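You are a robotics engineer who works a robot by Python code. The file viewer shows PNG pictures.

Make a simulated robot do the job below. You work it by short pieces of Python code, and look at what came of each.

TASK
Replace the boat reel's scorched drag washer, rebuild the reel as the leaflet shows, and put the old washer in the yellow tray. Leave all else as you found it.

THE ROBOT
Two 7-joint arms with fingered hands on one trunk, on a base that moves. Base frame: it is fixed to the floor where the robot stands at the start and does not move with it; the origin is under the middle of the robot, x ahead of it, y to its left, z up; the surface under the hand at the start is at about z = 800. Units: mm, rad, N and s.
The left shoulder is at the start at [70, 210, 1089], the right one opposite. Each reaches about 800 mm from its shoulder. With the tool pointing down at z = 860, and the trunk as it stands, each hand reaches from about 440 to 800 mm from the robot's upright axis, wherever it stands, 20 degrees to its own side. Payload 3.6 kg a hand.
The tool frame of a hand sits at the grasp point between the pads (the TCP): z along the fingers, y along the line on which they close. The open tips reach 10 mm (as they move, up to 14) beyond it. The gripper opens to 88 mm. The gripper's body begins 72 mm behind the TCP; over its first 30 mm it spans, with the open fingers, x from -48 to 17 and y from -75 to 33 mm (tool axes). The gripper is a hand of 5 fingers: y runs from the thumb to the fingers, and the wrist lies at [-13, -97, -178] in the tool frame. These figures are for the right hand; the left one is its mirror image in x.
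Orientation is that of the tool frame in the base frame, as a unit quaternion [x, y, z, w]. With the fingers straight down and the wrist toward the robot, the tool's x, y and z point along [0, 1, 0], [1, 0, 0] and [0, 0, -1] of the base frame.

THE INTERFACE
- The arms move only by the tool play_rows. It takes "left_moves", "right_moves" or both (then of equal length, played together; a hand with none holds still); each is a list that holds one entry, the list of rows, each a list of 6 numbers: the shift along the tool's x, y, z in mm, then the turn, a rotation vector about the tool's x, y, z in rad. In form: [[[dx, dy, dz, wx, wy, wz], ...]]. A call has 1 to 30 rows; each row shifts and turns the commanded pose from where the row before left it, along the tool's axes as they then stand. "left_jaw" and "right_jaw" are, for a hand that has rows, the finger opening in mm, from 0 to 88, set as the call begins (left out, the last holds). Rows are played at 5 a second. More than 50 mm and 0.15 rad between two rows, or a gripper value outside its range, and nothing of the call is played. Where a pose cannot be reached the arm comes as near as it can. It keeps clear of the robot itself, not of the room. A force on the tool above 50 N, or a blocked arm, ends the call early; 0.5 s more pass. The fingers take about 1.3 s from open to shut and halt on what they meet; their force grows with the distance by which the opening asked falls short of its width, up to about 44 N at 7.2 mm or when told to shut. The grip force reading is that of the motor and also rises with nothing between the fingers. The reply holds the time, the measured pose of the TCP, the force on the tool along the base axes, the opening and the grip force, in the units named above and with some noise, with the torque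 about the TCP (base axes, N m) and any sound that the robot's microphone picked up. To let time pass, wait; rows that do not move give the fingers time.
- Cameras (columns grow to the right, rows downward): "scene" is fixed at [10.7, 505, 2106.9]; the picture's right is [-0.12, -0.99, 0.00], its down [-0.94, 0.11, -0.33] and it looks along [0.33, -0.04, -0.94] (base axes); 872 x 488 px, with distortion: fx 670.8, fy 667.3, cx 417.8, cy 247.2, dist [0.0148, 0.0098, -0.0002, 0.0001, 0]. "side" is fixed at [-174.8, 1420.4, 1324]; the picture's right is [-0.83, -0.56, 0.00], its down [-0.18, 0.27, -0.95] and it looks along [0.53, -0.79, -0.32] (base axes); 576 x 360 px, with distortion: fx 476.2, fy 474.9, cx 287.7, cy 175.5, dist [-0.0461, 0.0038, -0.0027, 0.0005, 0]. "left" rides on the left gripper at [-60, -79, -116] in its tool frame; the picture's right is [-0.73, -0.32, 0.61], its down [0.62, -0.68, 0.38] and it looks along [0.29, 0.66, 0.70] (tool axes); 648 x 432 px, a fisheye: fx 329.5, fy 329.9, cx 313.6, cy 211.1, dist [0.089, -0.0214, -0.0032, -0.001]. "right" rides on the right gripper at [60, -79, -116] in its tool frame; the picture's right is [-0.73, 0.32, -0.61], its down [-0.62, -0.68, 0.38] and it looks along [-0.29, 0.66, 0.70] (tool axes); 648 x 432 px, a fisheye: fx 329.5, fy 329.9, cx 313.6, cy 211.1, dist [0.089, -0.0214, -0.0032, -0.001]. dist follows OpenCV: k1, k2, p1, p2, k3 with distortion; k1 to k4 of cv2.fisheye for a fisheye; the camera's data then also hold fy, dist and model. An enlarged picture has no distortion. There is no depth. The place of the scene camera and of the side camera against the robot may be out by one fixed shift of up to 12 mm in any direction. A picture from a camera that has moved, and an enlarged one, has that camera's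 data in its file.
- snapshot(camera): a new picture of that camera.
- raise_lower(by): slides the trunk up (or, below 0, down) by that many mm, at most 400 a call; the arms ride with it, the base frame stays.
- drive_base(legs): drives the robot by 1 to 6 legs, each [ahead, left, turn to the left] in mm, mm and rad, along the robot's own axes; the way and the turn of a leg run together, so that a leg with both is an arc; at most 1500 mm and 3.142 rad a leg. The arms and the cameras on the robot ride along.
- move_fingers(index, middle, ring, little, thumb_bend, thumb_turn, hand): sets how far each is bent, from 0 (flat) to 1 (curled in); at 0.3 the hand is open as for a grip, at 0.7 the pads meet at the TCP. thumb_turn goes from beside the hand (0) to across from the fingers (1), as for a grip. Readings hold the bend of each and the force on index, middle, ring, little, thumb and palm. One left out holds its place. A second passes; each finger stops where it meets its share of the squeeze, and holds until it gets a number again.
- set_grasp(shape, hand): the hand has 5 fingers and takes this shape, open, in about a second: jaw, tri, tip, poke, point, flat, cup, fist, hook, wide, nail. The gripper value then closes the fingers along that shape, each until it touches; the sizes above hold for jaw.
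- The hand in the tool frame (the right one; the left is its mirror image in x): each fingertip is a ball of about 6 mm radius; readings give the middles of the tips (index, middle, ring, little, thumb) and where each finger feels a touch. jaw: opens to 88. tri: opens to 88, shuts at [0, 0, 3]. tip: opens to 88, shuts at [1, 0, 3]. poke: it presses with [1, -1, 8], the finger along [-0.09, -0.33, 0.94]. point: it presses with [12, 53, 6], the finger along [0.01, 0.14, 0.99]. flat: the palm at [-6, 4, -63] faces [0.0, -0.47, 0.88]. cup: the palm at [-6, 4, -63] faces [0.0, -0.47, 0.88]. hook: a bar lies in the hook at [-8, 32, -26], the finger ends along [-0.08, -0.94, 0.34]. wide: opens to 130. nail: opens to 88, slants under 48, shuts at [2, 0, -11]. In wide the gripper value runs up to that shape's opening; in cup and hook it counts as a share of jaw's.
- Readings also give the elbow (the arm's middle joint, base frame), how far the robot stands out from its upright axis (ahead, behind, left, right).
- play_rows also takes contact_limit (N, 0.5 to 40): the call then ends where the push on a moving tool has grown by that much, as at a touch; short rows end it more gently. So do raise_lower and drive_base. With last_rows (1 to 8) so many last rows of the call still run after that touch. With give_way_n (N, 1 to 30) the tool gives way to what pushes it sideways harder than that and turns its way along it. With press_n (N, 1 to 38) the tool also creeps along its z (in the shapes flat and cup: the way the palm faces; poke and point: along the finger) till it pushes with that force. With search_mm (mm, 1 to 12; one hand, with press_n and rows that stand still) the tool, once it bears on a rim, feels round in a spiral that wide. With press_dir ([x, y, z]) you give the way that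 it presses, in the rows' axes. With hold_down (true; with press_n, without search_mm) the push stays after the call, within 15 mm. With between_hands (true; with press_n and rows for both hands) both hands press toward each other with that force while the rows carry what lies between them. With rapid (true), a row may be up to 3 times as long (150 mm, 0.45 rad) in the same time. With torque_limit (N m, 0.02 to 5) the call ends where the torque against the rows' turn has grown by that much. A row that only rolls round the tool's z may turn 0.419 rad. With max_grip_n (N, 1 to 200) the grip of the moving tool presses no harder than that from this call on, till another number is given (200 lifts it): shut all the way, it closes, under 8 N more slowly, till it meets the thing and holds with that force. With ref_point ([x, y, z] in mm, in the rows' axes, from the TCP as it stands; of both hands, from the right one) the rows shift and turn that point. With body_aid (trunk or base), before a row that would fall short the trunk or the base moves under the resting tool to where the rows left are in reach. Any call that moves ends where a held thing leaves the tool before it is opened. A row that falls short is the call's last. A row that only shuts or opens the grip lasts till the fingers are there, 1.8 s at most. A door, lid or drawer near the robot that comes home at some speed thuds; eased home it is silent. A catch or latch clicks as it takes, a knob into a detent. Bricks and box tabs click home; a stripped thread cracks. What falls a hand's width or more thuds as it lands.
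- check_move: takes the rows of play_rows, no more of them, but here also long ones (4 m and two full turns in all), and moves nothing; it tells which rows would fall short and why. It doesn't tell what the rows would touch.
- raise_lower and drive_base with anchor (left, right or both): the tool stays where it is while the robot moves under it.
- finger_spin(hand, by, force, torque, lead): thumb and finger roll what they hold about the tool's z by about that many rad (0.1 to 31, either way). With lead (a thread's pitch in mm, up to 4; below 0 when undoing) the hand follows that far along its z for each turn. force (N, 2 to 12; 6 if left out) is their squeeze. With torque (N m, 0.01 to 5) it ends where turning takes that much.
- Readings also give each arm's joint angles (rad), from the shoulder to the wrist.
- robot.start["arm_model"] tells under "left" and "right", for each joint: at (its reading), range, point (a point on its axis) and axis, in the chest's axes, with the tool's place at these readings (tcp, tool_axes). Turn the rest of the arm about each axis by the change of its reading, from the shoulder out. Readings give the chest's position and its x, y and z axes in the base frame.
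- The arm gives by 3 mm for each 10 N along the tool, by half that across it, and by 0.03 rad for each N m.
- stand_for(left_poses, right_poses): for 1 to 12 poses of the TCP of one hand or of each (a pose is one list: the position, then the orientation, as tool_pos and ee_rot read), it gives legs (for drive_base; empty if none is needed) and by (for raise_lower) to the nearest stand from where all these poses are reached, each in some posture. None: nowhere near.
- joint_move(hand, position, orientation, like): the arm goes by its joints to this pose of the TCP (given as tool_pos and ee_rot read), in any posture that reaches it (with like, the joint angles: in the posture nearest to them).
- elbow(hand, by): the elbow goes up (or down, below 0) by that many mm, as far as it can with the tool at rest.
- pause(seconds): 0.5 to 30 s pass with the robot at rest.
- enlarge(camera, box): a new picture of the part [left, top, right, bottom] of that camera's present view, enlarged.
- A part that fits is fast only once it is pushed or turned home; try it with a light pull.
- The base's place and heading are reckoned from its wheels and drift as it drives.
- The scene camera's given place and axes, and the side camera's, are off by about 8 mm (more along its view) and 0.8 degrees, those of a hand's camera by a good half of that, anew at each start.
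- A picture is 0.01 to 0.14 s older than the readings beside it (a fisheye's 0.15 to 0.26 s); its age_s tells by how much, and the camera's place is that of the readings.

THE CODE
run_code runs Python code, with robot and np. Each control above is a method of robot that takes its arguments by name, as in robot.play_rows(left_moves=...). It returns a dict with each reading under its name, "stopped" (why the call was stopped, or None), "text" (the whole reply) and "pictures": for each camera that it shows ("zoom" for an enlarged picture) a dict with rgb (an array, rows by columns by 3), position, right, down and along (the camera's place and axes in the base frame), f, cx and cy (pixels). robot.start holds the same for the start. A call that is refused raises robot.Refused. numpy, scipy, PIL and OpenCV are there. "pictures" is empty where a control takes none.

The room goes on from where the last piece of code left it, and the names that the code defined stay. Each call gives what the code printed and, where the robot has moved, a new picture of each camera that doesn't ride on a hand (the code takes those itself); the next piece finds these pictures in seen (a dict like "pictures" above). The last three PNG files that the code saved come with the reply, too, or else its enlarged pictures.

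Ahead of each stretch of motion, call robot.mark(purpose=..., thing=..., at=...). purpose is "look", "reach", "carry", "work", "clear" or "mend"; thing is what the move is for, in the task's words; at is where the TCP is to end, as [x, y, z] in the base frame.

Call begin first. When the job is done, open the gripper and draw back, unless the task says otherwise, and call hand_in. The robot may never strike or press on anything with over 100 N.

Request:
begin()

```text
The code runs in /workdir/runs/start0.
time_s: 0.0
left_tool_pos: [373.2, 405.1, 1093.2]
left_ee_rot: [0.707, 0.707, -0.001, 0.0]
left_contact_force: [-0.6, -0.4, -0.3]
left_moment: [0.0, -0.01, -0.03]
left_opening: 87.6
left_grip_force: 0.1
left_shape: jaw
left_bend: [0.3, 0.3, 0.3, 0.3, 0.3, 0.97]
left_finger forces: [0.1, 0.1, 0.1, 0.0, 0.0, 0.0]
left_fingertips: [[-4.5, 48.7, 1.4], [9.0, 50.4, 3.1], [22.9, 49.9, 0.5], [36.3, 47.3, -15.8], [-0.1, -50.0, 1.2]]
left_joint angles: [0.778, 2.025, -0.356, 2.126, 1.869, -1.171, 0.382]
left_elbow: [1.5, 489.0, 1200.3]
right_tool_pos: [464.4, 91.6, 1072.3]
right_ee_rot: [0.708, 0.706, 0.0, 0.001]
right_contact_force: [-0.8, 0.0, 0.0]
right_moment: [-0.03, 0.0, -0.01]
right_opening: 87.5
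right_grip_force: 0.1
right_shape: jaw
right_bend: [0.3, 0.3, 0.3, 0.3, 0.3, 0.97]
right_finger forces: [0.0, 0.0, 0.1, 0.0, 0.0, 0.0]
right_fingertips: [[5.0, 49.2, 2.1], [-8.8, 50.2, 2.7], [-22.7, 50.2, -0.4], [-36.0, 47.8, -15.3], [-0.2, -51.4, 0.7]]
right_joint angles: [2.222, 0.096, -1.731, 1.681, 1.557, -1.41, 1.587]
right_elbow: [318.0, -214.4, 1274.1]
trunk travel left (down, up): [-625.0, 315.0]
robot x, y, heading: [0.0, -0.6, 0.0]
stands out: [529.0, 267.0, 566.0, 274.0]
chest position: [1.8, 1.4, 1089.0]
chest axes: [[1.0, 0.0, -0.0018], [0.0, 1.0, -0.0018], [0.0018, 0.0018, 1.0]]
at 0 s; pictures: scene, side
```

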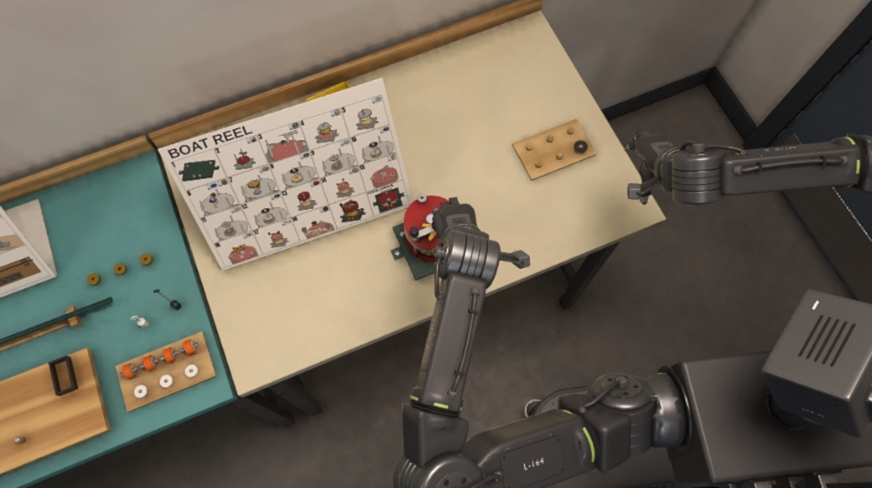

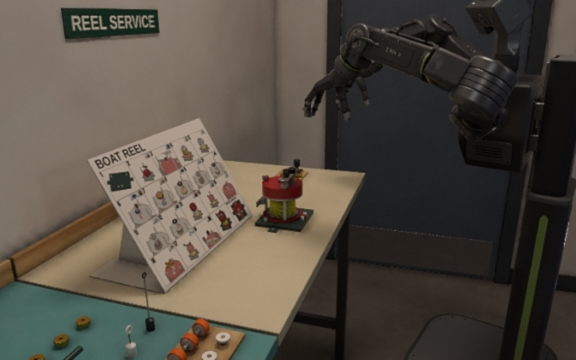

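```python
from PIL import Image
import cv2, json
print(robot.start.keys())
for k,v in robot.start['pictures'].items():
    print(k,{a:b for a,b in v.items() if a!='rgb'}, v['rgb'].shape)
def save(pic,name):
    Image.fromarray(np.asarray(pic['rgb']).astype(np.uint8)).save(name)
r=robot.enlarge(camera='scene',box=[150,70,420,280])
print(r['text'])
z=r['pictures']['zoom']; print(z['rgb'].shape)
save(z,'leaf.png')
```

```text
dict_keys(['stopped', 'text', 'time_s', 'left_tool_pos', 'left_ee_rot', 'left_contact_force', 'left_moment', 'left_opening', 'left_grip_force', 'left_shape', 'left_bend', 'left_finger forces', 'left_fingertips', 'left_joint angles', 'left_elbow', 'right_tool_pos', 'right_ee_rot', 'right_contact_force', 'right_moment', 'right_opening', 'right_grip_force', 'right_shape', 'right_bend', 'right_finger forces', 'right_fingertips', 'right_joint angles', 'right_elbow', 'trunk travel left (down, up)', 'robot x, y, heading', 'stands out', 'chest position', 'chest axes', 'pictures', 'arm_model'])
scene {'position': array([  10.7,  505. , 2106.9]), 'right': array([-0.1212, -0.9926,  0.    ]), 'down': array([-0.936 ,  0.1143, -0.333 ]), 'along': array([ 0.3306, -0.0404, -0.9429]), 'f': 670.8, 'cx': 417.8, 'cy': 247.2, 'fy': 667.3, 'dist': array([ 0.0148,  0.0098, -0.0002,  0.0001,  0.    ]), 'model': 'radial', 'age_s': 0.038} (488, 872, 3)
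right {'position': array([ 387.3,  152.6, 1186.7]), 'right': array([ 0.3211, -0.7269,  0.6071]), 'down': array([-0.6828, -0.6219, -0.3835]), 'along': array([ 0.6564, -0.2913, -0.696 ]), 'f': 329.5, 'cx': 313.6, 'cy': 211.1, 'fy': 329.9, 'dist': array([ 0.089 , -0.0214, -0.0032, -0.001 ]), 'model': 'fisheye', 'age_s': 0.224} (432, 648, 3)
left {'position': array([ 294. ,  344.9, 1210.9]), 'right': array([-0.3241, -0.7273, -0.6049]), 'down': array([-0.6824,  0.6226, -0.383 ]), 'along': array([ 0.6552,  0.2887, -0.6981]), 'f': 329.5, 'cx': 313.6, 'cy': 211.1, 'fy': 329.9, 'dist': array([ 0.089 , -0.0214, -0.0032, -0.001 ]), 'model': 'fisheye', 'age_s': 0.236} (432, 648, 3)
side {'position': array([-174.8, 1420.4, 1324. ]), 'right': array([-0.8312, -0.556 ,  0.    ]), 'down': array([-0.1789,  0.2674, -0.9468]), 'along': array([ 0.5264, -0.787 , -0.3217]), 'f': 476.2, 'cx': 287.7, 'cy': 175.5, 'fy': 474.9, 'dist': array([-0.0461,  0.0038, -0.0027,  0.0005,  0.    ]), 'model': 'radial', 'age_s': 0.044} (360, 576, 3)
2.31 times; it has an f, cx and cy of its own
(487, 872, 3)
at 0 s; pictures: leaf.png
```

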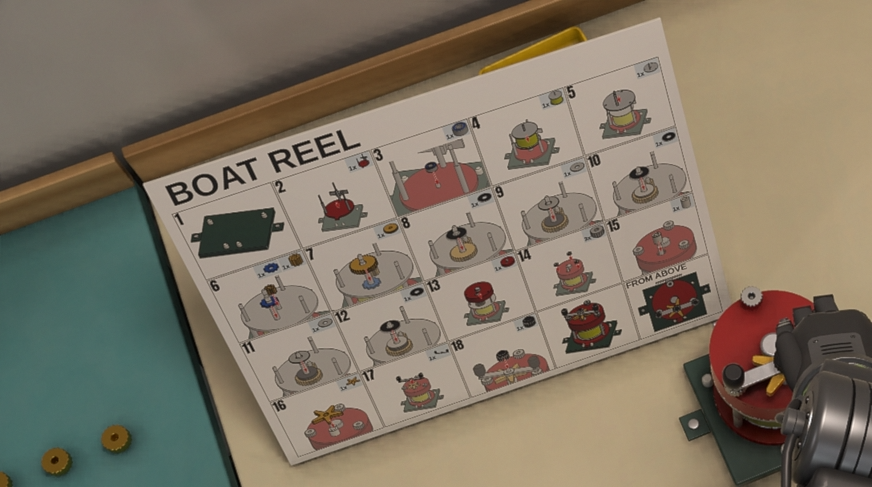

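```python
def zoom(cam,box,name=None):
    r=robot.enlarge(camera=cam,box=box)
    z=r['pictures']['zoom']
    if name: save(z,name)
    return z
z1=zoom('scene',[165,115,290,200],'a.png')
z2=zoom('scene',[270,85,400,175],'b.png')
z3=zoom('scene',[190,180,320,270],'c.png')
```

```text
at 0 s; pictures: a.png, b.png, c.png
```

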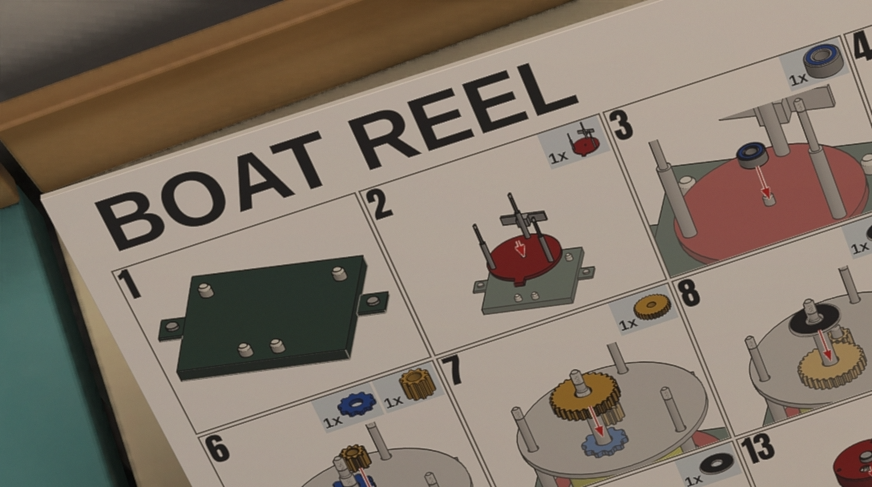

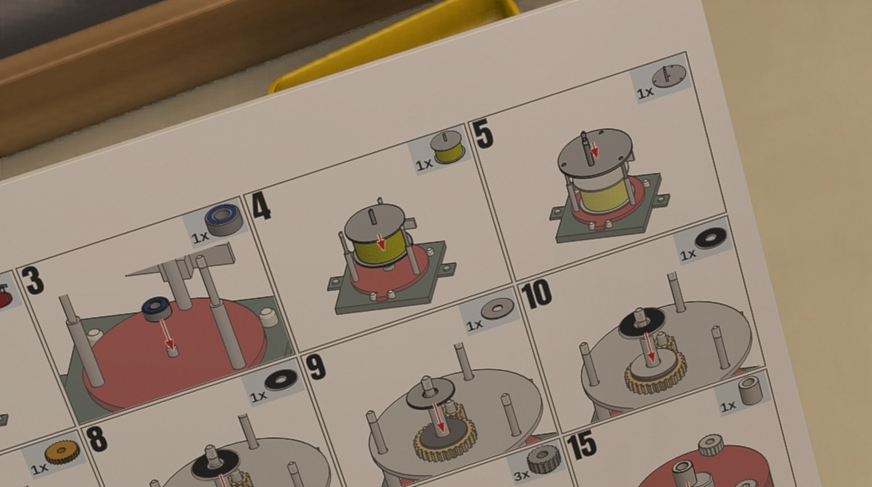

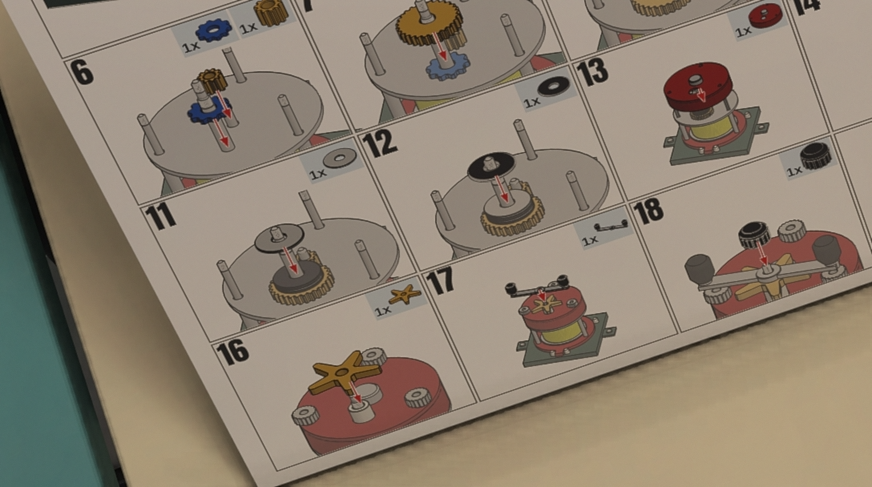

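```python
z4=zoom('scene',[290,150,420,240],'a.png')
z5=zoom('scene',[375,185,485,285],'b.png')
z6=zoom('side',[235,150,335,240],'c.png')
```

```text
at 0 s; pictures: a.png, b.png, c.png
```

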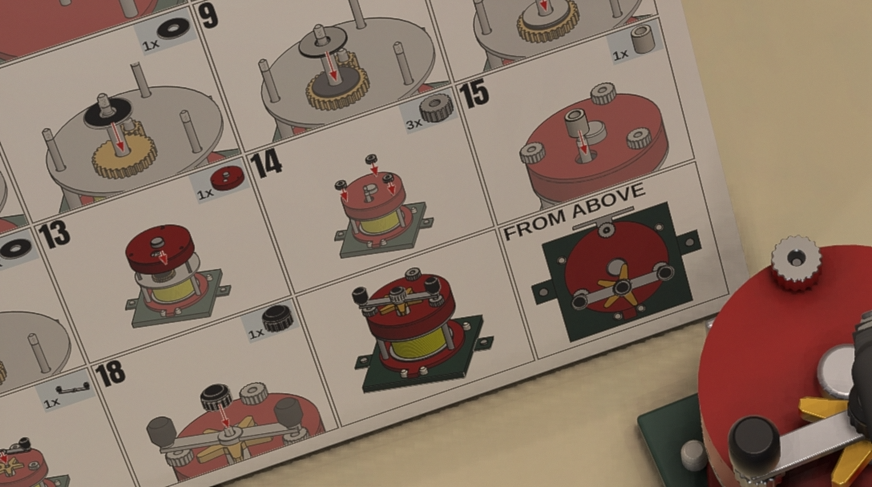

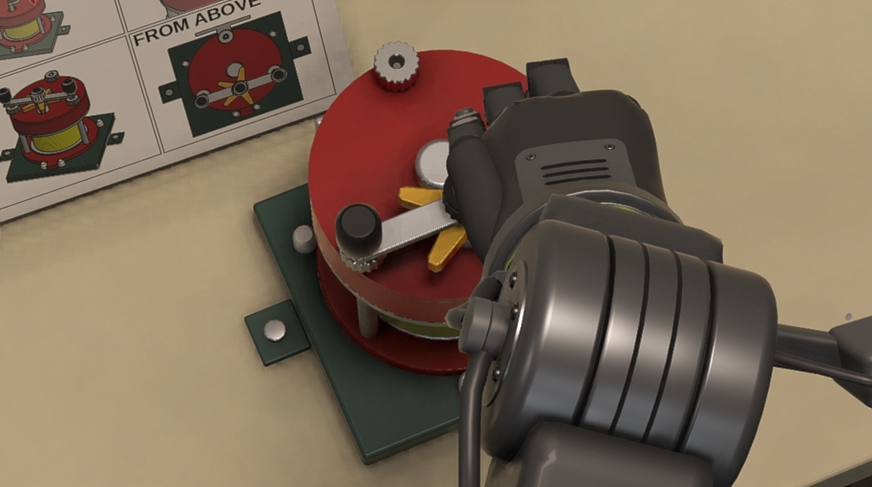

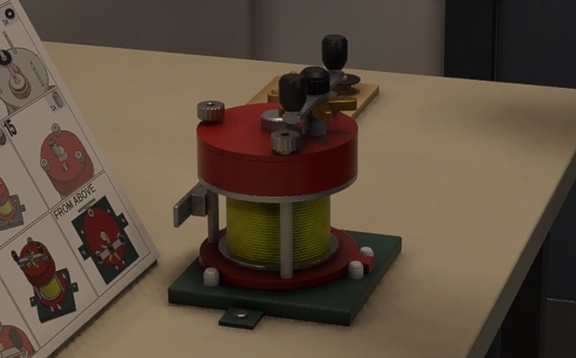

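```python
z7=zoom('scene',[500,110,610,190],'a.png')
save(robot.start['pictures']['left'],'b.png')
save(robot.start['pictures']['right'],'c.png')
print(json.dumps(robot.start['arm_model'],default=lambda o:np.round(o,3).tolist()))
```

```text
{"left": {"at": [0.77789, 2.02528, -0.35675, 2.12581, 1.86855, -1.17112, 0.38153], "range": [[-1.15192, 2.96706], [-0.40143, 2.56563], [-2.56563, 2.56563], [0.03491, 2.51327], [-2.86234, 2.86234], [-1.41372, 1.41372], [-3.00197, 3.00197]], "point": [[68.0, 140.4, 0.5], [68.0, 208.4, 0.6], [39.6, 291.0, 29.5], [-0.8, 488.3, 109.6], [90.5, 480.8, 143.1], [272.0, 412.8, 183.8], [305.2, 412.9, 139.9]], "axis": [[0.0, -1.0, -0.0018], [0.7111, -0.0012, 0.7031], [0.3087, -0.8979, -0.3138], [0.3436, 0.4129, -0.8435], [-0.9165, 0.3435, -0.2052], [-0.2968, -0.9275, -0.2271], [-0.6038, -0.002, 0.7971]], "slides": [false, false, false, false, false, false, false], "tcp": [369.3, 400.6, 6.2], "tool_axes": [[0.0, 1.0, 0.0025], [1.0, 0.0, 0.0025], [0.0025, 0.0025, -1.0]]}, "right": {"at": [2.22198, 0.09634, -1.73102, 1.68023, 1.55736, -1.4104, 1.58703], "range": [[-1.15192, 2.96706], [-0.40143, 2.56563], [-2.56563, 2.56563], [0.03491, 2.51327], [-2.86234, 2.86234], [-1.41372, 1.41372], [-3.00197, 3.00197]], "point": [[68.0, -144.3, 0.0], [68.0, -212.2, -0.1], [140.8, -221.2, 55.5], [315.6, -213.4, 183.4], [346.9, -121.1, 188.3], [363.8, 74.5, 162.0], [397.0, 74.6, 118.1]], "axis": [[0.0, -1.0, -0.0018], [0.6075, 0.0014, -0.7943], [0.7906, -0.0973, 0.6046], [-0.5876, 0.1575, 0.7937], [0.0851, 0.9875, -0.133], [0.7967, 0.0127, 0.6042], [0.6042, 0.0024, -0.7968]], "slides": [false, false, false, false, false, false, false], "tcp": [461.2, 87.6, -15.5], "tool_axes": [[0.0014, 1.0, 0.0041], [1.0, -0.0014, 0.003], [0.003, 0.0041, -1.0]]}}
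at 0 s; pictures: a.png, b.png, c.png
```

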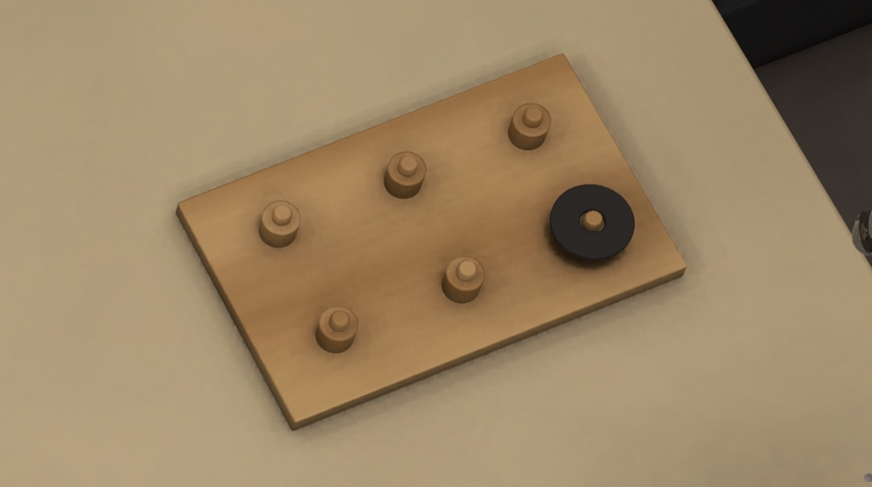

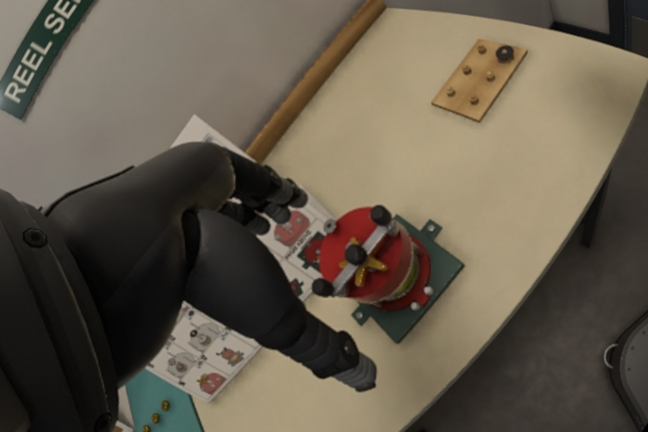

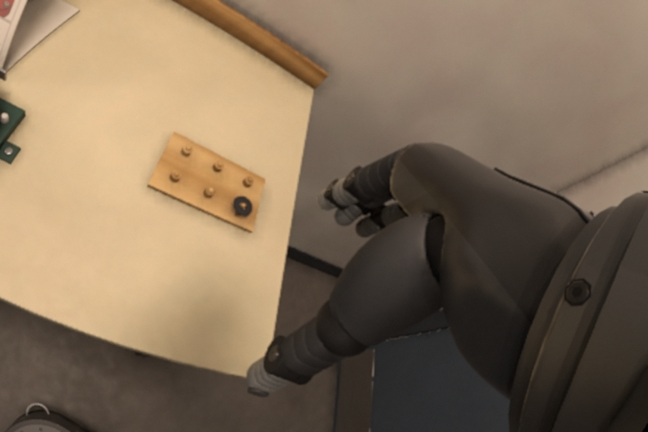

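```python
from scipy.spatial.transform import Rotation as Rot
def ray(pic,u,v):
    f=pic['f']; fy=pic.get('fy',f); cx=pic['cx']; cy=pic['cy']
    model=pic.get('model',None); d=pic.get('dist',None)
    K=np.array([[f,0,cx],[0,fy,cy],[0,0,1.]])
    if model=='fisheye':
        p=cv2.fisheye.undistortPoints(np.array([[[u,v]]],float),K,np.array(d,float))[0,0]
    elif model=='radial' and d is not None:
        p=cv2.undistortPoints(np.array([[[u,v]]],float),K,np.array(d,float))[0,0]
    else: p=np.array([(u-cx)/f,(v-cy)/fy])
    r=np.array(pic['right'])*p[0]+np.array(pic['down'])*p[1]+np.array(pic['along'])
    return np.array(pic['position'],float), r/np.linalg.norm(r)
def onz(pic,u,v,z):
    o,r=ray(pic,u,v); return o+r*(z-o[2])/r[2]
def proj(pic,P):
    P=np.atleast_2d(np.array(P,float))
    q=(P-np.array(pic['position']))@np.array([pic['right'],pic['down'],pic['along']]).T
    f=pic['f']; fy=pic.get('fy',f); K=np.array([[f,0,pic['cx']],[0,fy,pic['cy']],[0,0,1.]])
    model=pic.get('model',None)
    if model=='fisheye':
        return cv2.fisheye.projectPoints(q[:,None,:],np.zeros(3),np.zeros(3),K,np.array(pic['dist'],float))[0][:,0,:]
    if model=='radial':
        return cv2.projectPoints(q,np.zeros(3),np.zeros(3),K,np.array(pic['dist'],float))[0][:,0,:]
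    return np.c_[q[:,0]/q[:,2]*f+pic['cx'],q[:,1]/q[:,2]*fy+pic['cy']]
def tri(*obs):
    A=np.zeros((3,3));b=np.zeros(3);rs=[]
    for pic,u,v in obs:
        o,r=ray(pic,u,v);M=np.eye(3)-np.outer(r,r);A+=M;b+=M@o;rs.append((o,M))
    P=np.linalg.solve(A,b)
    return P,[round(float(np.linalg.norm(M@(P-o))),2) for o,M in rs]
np.set_printoptions(precision=2,suppress=True,linewidth=150)
zl=zoom('left',[300,190,480,350],'a.png')
print({k:v for k,v in zl.items() if k!='rgb'},zl['rgb'].shape)
zr=zoom('right',[135,125,285,240],'b.png')
zt=zoom('scene',[280,55,400,125],'c.png')
```

```text
{'position': array([ 294. ,  344.9, 1210.9]), 'right': array([-0.32, -0.73, -0.6 ]), 'down': array([-0.68,  0.62, -0.38]), 'along': array([ 0.66,  0.29, -0.7 ]), 'f': 1059.5, 'cx': 45.7, 'cy': 109.2, 'age_s': 0.236} (648, 648, 3)
at 0 s; pictures: a.png, b.png, c.png
```

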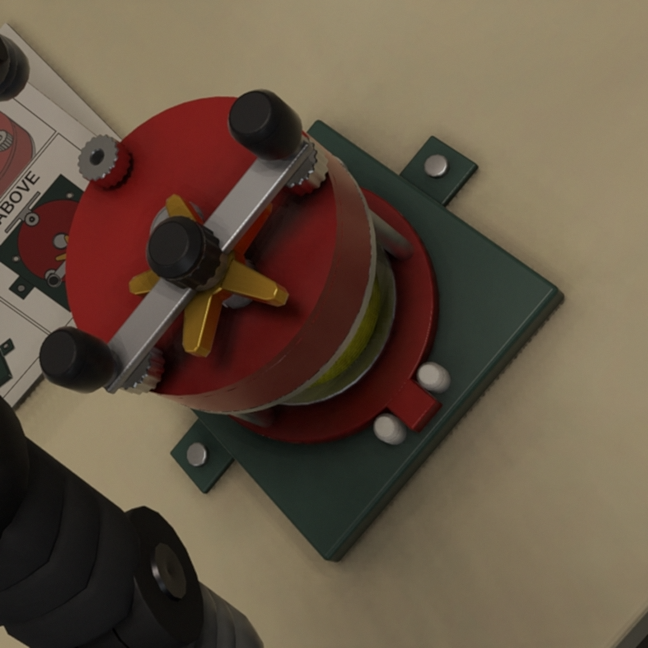

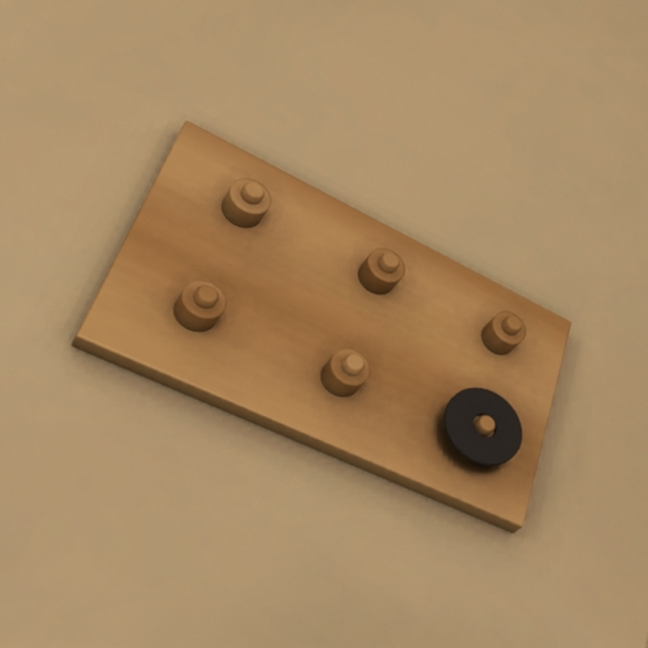

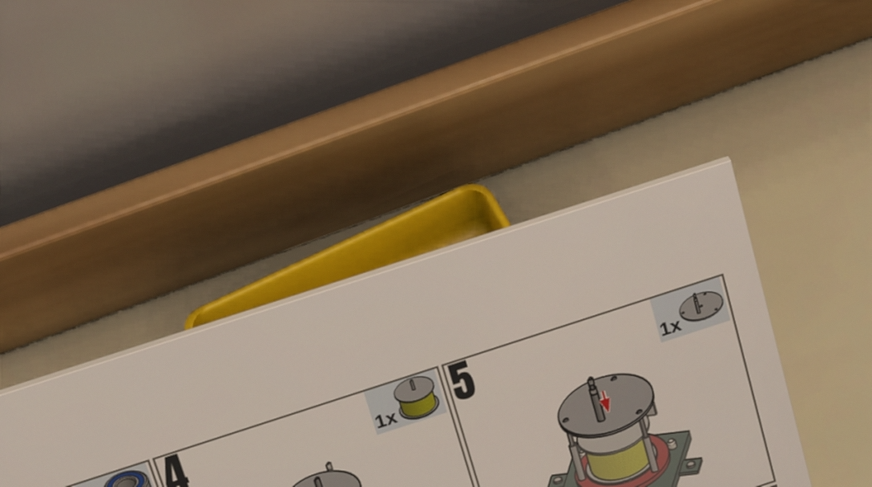

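```python
S0=robot.start['pictures']
F={'farnut':[(z5,396,62),(z6,210,105),(zl,97,157)],
'lknob':[(z5,358,222),(z6,292,76),(zl,65,357)],
'rknob':[(z6,334,37),(zl,257,118)],
'hnut':[(z6,315,70),(zl,175,247)],
'ltab':[(z5,274,329),(z6,241,314),(zl,196,453)],
'corner':[(z5,365,458),(z6,351,313),(zl,333,555)],
'lnut':[(z6,286,135),(z5,361,250)],
}
for k,o in F.items():
    print(k,*tri(*o))
    if len(o)==3:
        for i,j in[(0,1),(0,2),(1,2)]: print('   ',i,j,*tri(o[i],o[j]))
pe7=[(282,213),(407,164),(533,116),(340,319),(467,268),(593,218)]
per=[(252,190),(388,261),(513,323),(206,294),(352,362),(485,424)]
for a,b in zip(pe7,per): print(*tri((z7,*a),(zr,*b)))
for a,b in zip([(178,206),(563,54),(685,268),(294,425)],[(186,122),(571,322),(521,526),(73,341)]): print('board',*tri((z7,*a),(zr,*b)))
sc=S0['scene'];sd=S0['side']
for n,a,b in [('leafTL',(158,148),(88,163)),('leafTR',(383,79),(200,119)),('leafBL',(223,270),(165,292)),('leafBR',(411,206),(253,215)),('tabNL',(239,396),(279,333)),('tabNR',(665,219),(365,173))]:
    print(n,*tri((sc,*a),(sd,*b)))
for p in [(186,322),(475,184)]:
    print('tray',onz(zt,*p,820),onz(zt,*p,830))
for p in [(542,12),(665,219),(239,396),(155,147)]: print('table',onz(sc,*p,800))
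```

```text
farnut [536.55 447.96 913.15] [15.56, 9.11, 9.02]
    0 1 [543.27 437.98 904.63] [10.29, 10.29]
    0 2 [507.41 439.29 955.36] [4.57, 4.57]
    1 2 [538.97 458.08 913.62] [1.57, 1.57]
lknob [453.03 471.61 954.98] [13.82, 9.84, 8.15]
    0 1 [459.8  462.71 947.54] [9.69, 9.69]
    0 2 [432.14 461.05 989.78] [2.38, 2.38]
    1 2 [454.82 481.94 954.65] [3.31, 3.31]
rknob [480.85 392.7  953.63] [3.2, 3.2]
hnut [467.54 437.08 944.88] [2.61, 2.61]
ltab [468.65 509.   801.26] [16.43, 9.4, 9.93]
    0 1 [475.84 498.2  789.68] [10.25, 10.25]
    0 2 [442.33 494.15 861.23] [0.91, 0.91]
    1 2 [470.24 520.17 802.23] [1.7, 1.7]
corner [405.8  475.89 804.86] [14.74, 8.83, 8.86]
    0 1 [411.6  465.92 795.04] [9.47, 9.47]
    0 2 [385.77 464.51 863.05] [3.36, 3.36]
    1 2 [407.22 485.91 805.92] [2.41, 2.41]
lnut [464.44 461.57 905.92] [10.44, 10.44]
[637.62 197.08 867.86] [3.25, 3.25]
[647.91 153.96 871.45] [4.97, 4.97]
[658.56 110.93 874.97] [6.69, 6.69]
[593.16 185.71 875.59] [1.92, 1.92]
[600.21 144.32 885.36] [4.05, 4.05]
[610.25 102.79 889.51] [6.43, 6.43]
board [654.86 227.11 849.78] [2.17, 2.17]
board [689.98  91.8  858.57] [7.74, 7.74]
board [584.22  79.72 898.25] [6.65, 6.65]
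board [565.84 202.94 858.71] [0.03, 0.03]
leafTL [ 632.44  900.12 1045.24] [9.56, 9.56]
leafTR [ 725.36  488.44 1049.22] [9.73, 9.73]
leafBL [484.34 861.17 785.91] [12.97, 12.97]
leafBR [576.07 455.87 789.82] [9.39, 9.39]
tabNL [222.44 834.85 781.95] [11.4, 11.4]
tabNR [483.41 -76.58 783.96] [9.33, 9.33]
tray [832.38 657.26 820.  ] [825.99 656.08 830.  ]
tray [872.07 561.72 820.  ] [865.38 561.28 830.  ]
table [1019.04   87.49  800.  ]
table [468.64 -72.07 800.  ]
table [209.21 825.18 800.  ]
table [768.83 988.31 800.  ]
at 0 s; pictures: none, as the robot has not moved
```

```python
for i in range(4):
    r=robot.snapshot(camera='left')
    p=r['pictures']['left']
    print(list(r.keys()) if i==0 else '', p['position'],np.array(p['along'])*1000,np.array(p['right'])*1000)
print(r['text'])
a=zoom('scene',[295,200,365,250]);b=zoom('scene',[335,180,410,230]);c=zoom('scene',[220,220,300,270]);d=zoom('scene',[330,155,405,205])
def tile(pics,name,cols=2):
    ims=[np.asarray(p['rgb'] if isinstance(p,dict) else p).astype(np.uint8) for p in pics]
    h=max(i.shape[0] for i in ims);w=max(i.shape[1] for i in ims)
    rows=(len(ims)+cols-1)//cols
    out=np.zeros((h*rows,w*cols,3),np.uint8)
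    for k,i in enumerate(ims): out[(k//cols)*h:(k//cols)*h+i.shape[0],(k%cols)*w:(k%cols)*w+i.shape[1]]=i
    Image.fromarray(out).save(name)
tile([a,b,c,d],'a.png')
a=zoom('scene',[195,185,260,230]);b=zoom('scene',[235,170,300,215]);c=zoom('scene',[305,145,365,190]);d=zoom('scene',[245,200,310,240])
tile([a,b,c,d],'b.png')
```

```text
['stopped', 'text', 'taken', 'pictures'] [ 294.   344.9 1210.9] [ 655.2  288.7 -698.1] [-324.1 -727.3 -604.9]
 [ 294.   344.9 1210.9] [ 655.2  288.7 -698.1] [-324.1 -727.3 -604.9]
 [ 294.   344.9 1210.9] [ 655.2  288.7 -698.1] [-324.1 -727.3 -604.9]
 [ 294.   344.9 1210.9] [ 655.2  288.7 -698.1] [-324.1 -727.3 -604.9]
taken
at 0 s; pictures: a.png, b.png
```

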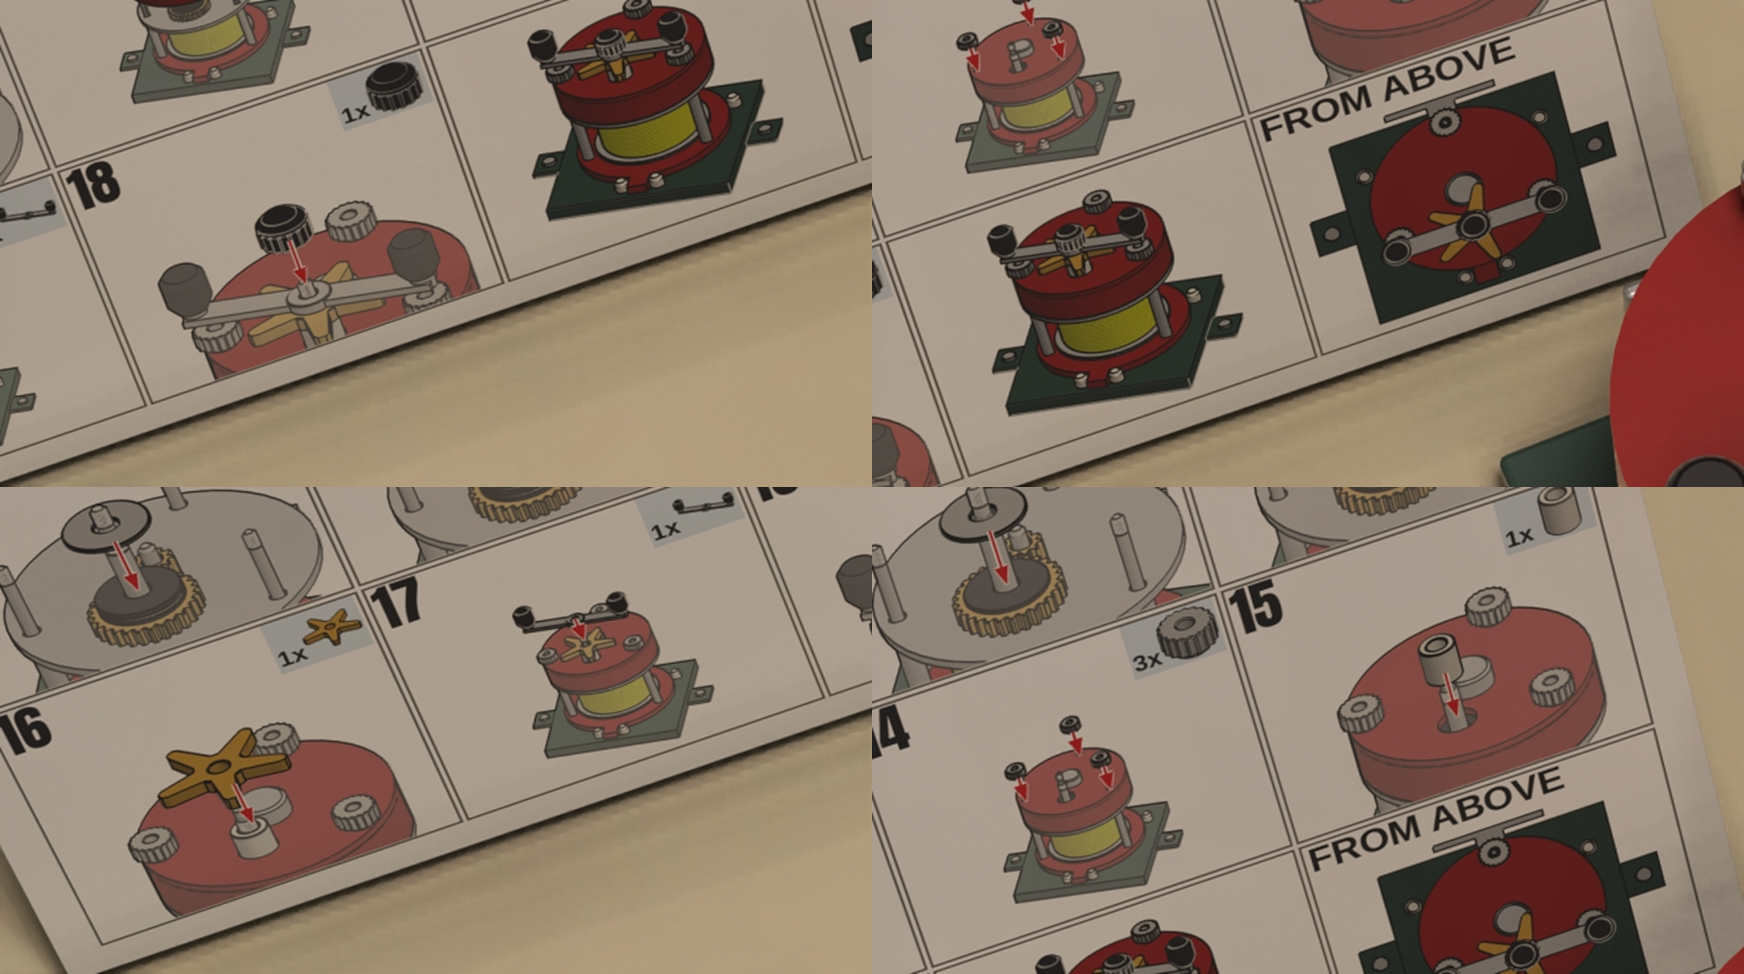

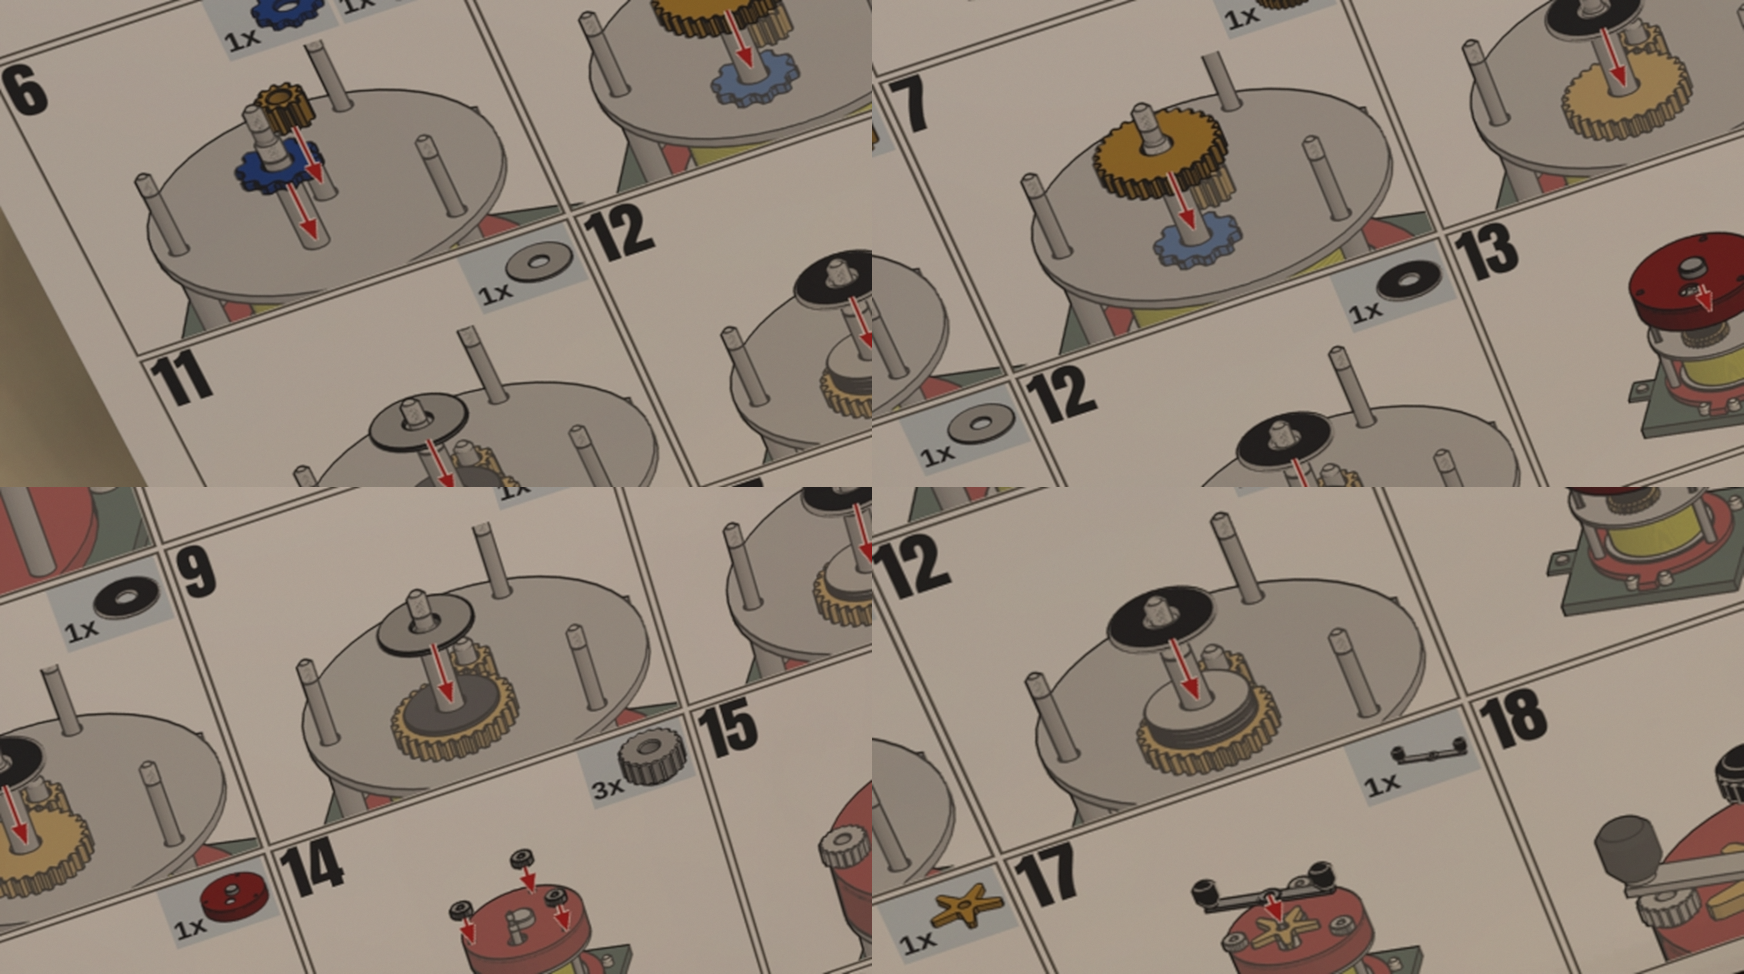

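```python
L0a=zoom('left',[305,195,413,303],'a.png')
D0=zoom('side',[250,155,320,235],'b.png')
print(L0a['f'],D0['f'])
L0b=zoom('left',[425,25,535,130],'c.png')
```

```text
1895.9 2125.3
at 0 s; pictures: a.png, b.png, c.png
```

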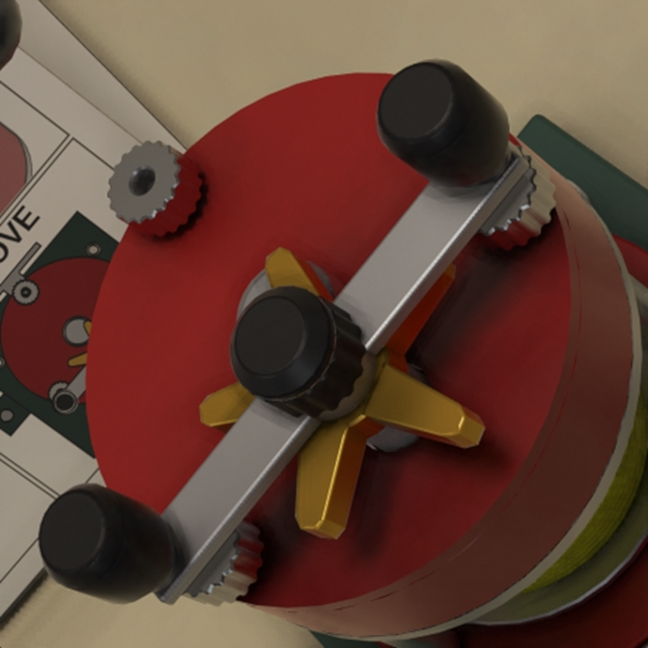

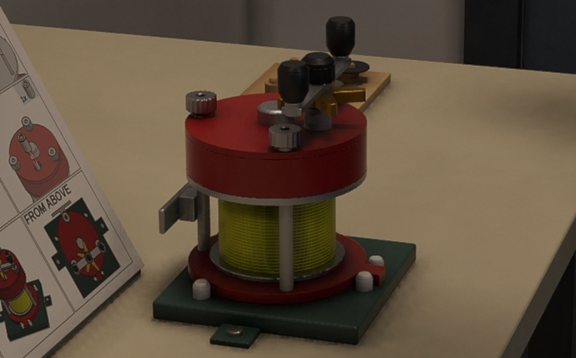

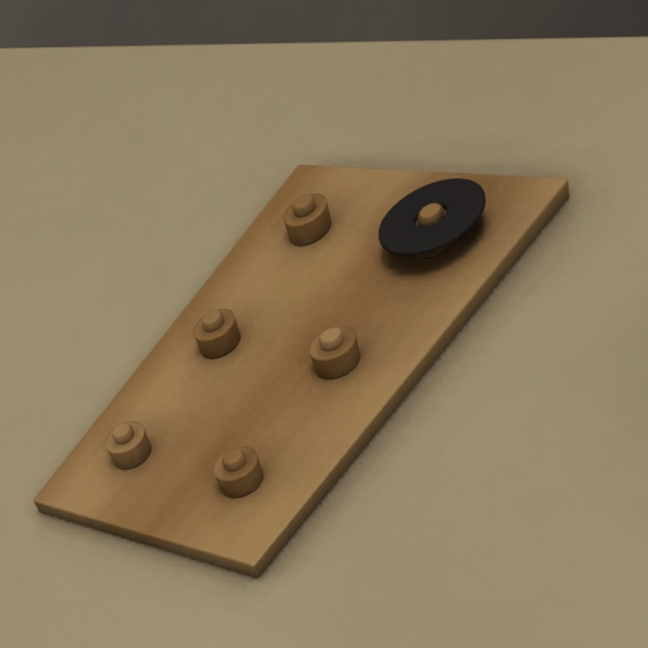

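```python
import pickle,time
ST={'r':robot.start}
LOG=[]
def Rdown(yaw):
    c,s=np.cos(yaw),np.sin(yaw)
    return np.array([[-s,c,0],[c,s,0],[0,0,-1.]]).T   # columns: tool x,y,z
def pose(r=None,h='left'):
    r=r or ST['r']
    return np.array(r[h+'_tool_pos'],float),Rot.from_quat(r[h+'_ee_rot']).as_matrix()
def yawof(R): return np.arctan2(R[1,1],R[0,1])
def upd(r,show=True,tag=''):
    ST['r']=r; LOG.append((tag,{k:v for k,v in r.items() if k!='pictures'}))
    if show:
        p,R=pose(r)
        print(f"[{tag}] t={r['time_s']} stop={r['stopped']} pos={p} yaw={np.degrees(yawof(R)):.1f} zax={R[:,2]*1000} F={r['left_contact_force']} M={r['left_moment']} open={r['left_opening']} grip={r['left_grip_force']} ff={r['left_finger forces']}")
    return r
def rows_from(p0,R0,Ps,Rs):
    rows=[];p=p0;R=R0
    for P,Q in zip(Ps,Rs):
        rows.append([*map(float,R.T@(P-p)),*map(float,Rot.from_matrix(R.T@Q).as_rotvec())]);p=P;R=Q
    return rows
def path(p0,R0,wps,R1,step=28,rstep=0.11,n=None,rspan=(0,1),blend=25):
    # polyline with rounded corners, eased in and out
    pts=[np.array(p0,float)]+[np.array(w,float) for w in wps]
    out=[pts[0]]
    for i in range(1,len(pts)-1):
        a,b,c=pts[i-1],pts[i],pts[i+1]
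        la,lc=np.linalg.norm(b-a),np.linalg.norm(c-b)
        if la<1e-6 or lc<1e-6: continue
        da=min(blend,la*0.5);dc=min(blend,lc*0.5)
        s=b+(a-b)/la*da;e=b+(c-b)/lc*dc
        for t in np.linspace(0,1,12): out.append((1-t)**2*s+2*t*(1-t)*b+t*t*e)
    out.append(pts[-1]);out=np.array(out)
    d=np.r_[0,np.cumsum(np.linalg.norm(np.diff(out,axis=0),axis=1)+1e-9)]
    rv=Rot.from_matrix(R0.T@R1).as_rotvec();ang=np.linalg.norm(rv)
    if n is None: n=int(min(30,max(2,np.ceil(d[-1]/step*1.3+1),np.ceil(ang/rstep*1.3/(rspan[1]-rspan[0])))))
    v=np.minimum(1,np.minimum(np.arange(n)+0.6,n-np.arange(n)-0.4)/max(1,n*0.25));s=np.cumsum(v)/v.sum()
    Ps=[np.array([np.interp(x*d[-1],d,out[:,k]) for k in range(3)]) for x in s]
    Rs=[R0@Rot.from_rotvec(rv*np.clip((x-rspan[0])/(rspan[1]-rspan[0]),0,1)).as_matrix() for x in s]
    return Ps,Rs
def go(wps,yaw=None,R1=None,jaw=None,tag='',step=28,n=None,rspan=(0,1),blend=25,check=False,**kw):
    p0,R0=pose()
    if np.ndim(wps[0])==0: wps=[wps]
    if R1 is None: R1=Rdown(np.radians(yaw)) if yaw is not None else R0
    Ps,Rs=path(p0,R0,wps,R1,step=step,n=n,rspan=rspan,blend=blend)
    rows=rows_from(p0,R0,Ps,Rs)
    if check: return robot.check_move(left_moves=[rows])['text']
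    if jaw is not None: kw['left_jaw']=jaw
    return upd(robot.play_rows(left_moves=[rows],**kw),tag=tag)
print(Rdown(0))
print(go([467,437,1005],yaw=16,check=True))
for P,y in [([467,437,940],16),([540,458,910],16),([640,100,820],16),([690,110,820],16),([520,250,805],16),([560,300,805],16),([480,200,805],16),([467,437,870],-70),([467,437,870],100)]:
    print(P,y,go([[P[0],P[1],1000],P],yaw=y,check=True))
robot.mark(purpose='reach',thing='handle nut',at=[467,437,1005])
r=upd(robot.set_grasp(shape='tip',hand='left'),tag='tip')
print(r['left_fingertips'])
r=go([467,437,1005],yaw=16,jaw=40,tag='above nut')
print(r['text']); print(r['pictures'].keys())
```

```text
[[-0.  1.  0.]
 [ 1.  0.  0.]
 [ 0.  0. -1.]]
every row is in reach
left fingertips at the last pose, as now bent (base frame): [[515.0, 444.0, 1003.0], [512.0, 458.0, 1002.0], [508.0, 471.0, 1005.0], [502.0, 483.0, 1021.0], [418.0, 422.0, 1004.0]]
[467, 437, 940] 16 every row is in reach
left fingertips at the last pose, as now bent (base frame): [[515.0, 444.0, 938.0], [512.0, 458.0, 938.0], [508.0, 471.0, 941.0], [502.0, 483.0, 957.0], [418.0, 422.0, 939.0]]
[540, 458, 910] 16 every row is in reach
left fingertips at the last pose, as now bent (base frame): [[588.0, 465.0, 908.0], [585.0, 479.0, 908.0], [581.0, 493.0, 911.0], [576.0, 504.0, 927.0], [491.0, 443.0, 909.0]]
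[640, 100, 820] 16 left hand would fall short: row 18, 19, 20, 21, 22, 23, 24, 25, 26, 27, 28 (row 18: joint 1, 2 at its end (1 is at the shoulder); short by 21.0 mm and 0.017 rad; another posture of the arm reaches the last pose; with body_aid the robot looks for a place from which the rows are in reach)
left fingertips at the last pose, as now bent (base frame): [[687.0, 107.0, 818.0], [684.0, 121.0, 817.0], [681.0, 135.0, 820.0], [675.0, 146.0, 836.0], [591.0, 85.0, 819.0]]
[690, 110, 820] 16 left hand would fall short: row 18, 19, 20, 21, 23, 24, 25, 26, 27, 29 (row 18: joint 1, 2 at its end (1 is at the shoulder); short by 22.0 mm and 0.017 rad; another posture of the arm reaches the last pose; with body_aid the robot looks for a place from which the rows are in reach)
left fingertips at the last pose, as now bent (base frame): [[737.0, 117.0, 818.0], [735.0, 131.0, 817.0], [731.0, 144.0, 820.0], [725.0, 156.0, 836.0], [641.0, 94.0, 819.0]]
[520, 250, 805] 16 every row is in reach
left fingertips at the last pose, as now bent (base frame): [[568.0, 257.0, 803.0], [565.0, 271.0, 802.0], [561.0, 284.0, 805.0], [556.0, 296.0, 821.0], [471.0, 235.0, 804.0]]
[560, 300, 805] 16 every row is in reach
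left fingertips at the last pose, as now bent (base frame): [[608.0, 307.0, 803.0], [605.0, 321.0, 802.0], [601.0, 334.0, 805.0], [596.0, 346.0, 821.0], [511.0, 285.0, 804.0]]
[480, 200, 805] 16 every row is in reach
left fingertips at the last pose, as now bent (base frame): [[528.0, 207.0, 803.0], [525.0, 221.0, 802.0], [521.0, 234.0, 805.0], [516.0, 246.0, 821.0], [431.0, 185.0, 804.0]]
[467, 437, 870] -70 every row is in reach
left fingertips at the last pose, as now bent (base frame): [[478.0, 388.0, 868.0], [492.0, 392.0, 867.0], [505.0, 396.0, 870.0], [516.0, 403.0, 886.0], [449.0, 483.0, 869.0]]
[467, 437, 870] 100 every row is in reach
left fingertips at the last pose, as now bent (base frame): [[462.0, 485.0, 868.0], [449.0, 483.0, 867.0], [435.0, 481.0, 870.0], [422.0, 477.0, 886.0], [475.0, 386.0, 869.0]]
[tip] t=0.9 stop=None pos=[ 373.2  405.3 1093.3] yaw=-0.0 zax=[   -1.41    -1.41 -1000.  ] F=[-0.5, -0.6, 0.1] M=[0.03, -0.03, 0.03] open=87.0 grip=0.0 ff=[0.0, 0.0, 0.0, 0.0, 0.1, 0.0]
[[-0.9, 48.8, 1.9], [8.4, -2.9, -34.5], [20.3, -5.7, -41.8], [31.3, -6.9, -46.6], [-0.1, -50.0, 1.2]]
[above nut] t=3.8 stop=None pos=[ 466.7  435.5 1005.3] yaw=15.8 zax=[    1.6     -1.21 -1000.  ] F=[0.0, -0.4, 0.6] M=[0.04, 0.0, 0.03] open=39.2 grip=0.1 ff=[0.0, 0.0, 0.0, 0.0, 0.0, 0.0]
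time_s: 3.8
left_tool_pos: [466.7, 435.5, 1005.3]
left_ee_rot: [0.603, 0.798, 0.0, 0.001]
left_contact_force: [0.0, -0.4, 0.6]
left_moment: [0.04, 0.0, 0.03]
left_opening: 39.2
left_grip_force: 0.1
left_shape: tip
left_bend: [0.52, 0.93, 0.95, 0.96, 0.5, 1.0]
left_finger forces: [0.0, 0.0, 0.0, 0.0, 0.0, 0.0]
left_fingertips: [[0.2, 24.7, 4.0], [8.3, -2.6, -38.2], [20.5, -6.1, -47.1], [31.2, -6.8, -51.8], [-0.1, -26.9, 2.7]]
left_joint angles: [0.131, 1.836, -0.003, 1.986, 1.424, -1.091, 0.784]
left_elbow: [87.6, 507.0, 1171.5]
right_tool_pos: [464.4, 91.9, 1072.7]
right_ee_rot: [0.708, 0.706, 0.0, 0.0]
right_contact_force: [-0.8, -0.6, 0.2]
right_moment: [0.03, -0.03, 0.02]
right_opening: 87.5
right_grip_force: 0.0
right_shape: jaw
right_bend: [0.3, 0.3, 0.3, 0.3, 0.3, 0.97]
right_finger forces: [0.0, 0.0, 0.1, 0.0, 0.0, 0.0]
right_fingertips: [[5.0, 49.2, 2.1], [-8.8, 50.2, 2.7], [-22.7, 50.2, -0.4], [-36.0, 47.8, -15.3], [-0.2, -51.4, 0.7]]
right_joint angles: [2.224, 0.096, -1.73, 1.679, 1.559, -1.412, 1.587]
right_elbow: [318.0, -210.9, 1274.6]
left joints allow a turn about the tool's z of: [1.571, -1.396]
trunk travel left (down, up): [-625.0, 315.0]
robot x, y, heading: [0.0, -0.6, 0.0]
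stands out: [529.0, 267.0, 579.0, 273.0]
chest position: [2.2, 1.5, 1089.0]
chest axes: [[1.0, 0.0, -0.0022], [0.0, 1.0, -0.0018], [0.0022, 0.0018, 1.0]]
dict_keys([])
at 4 s; pictures: scene, side
```

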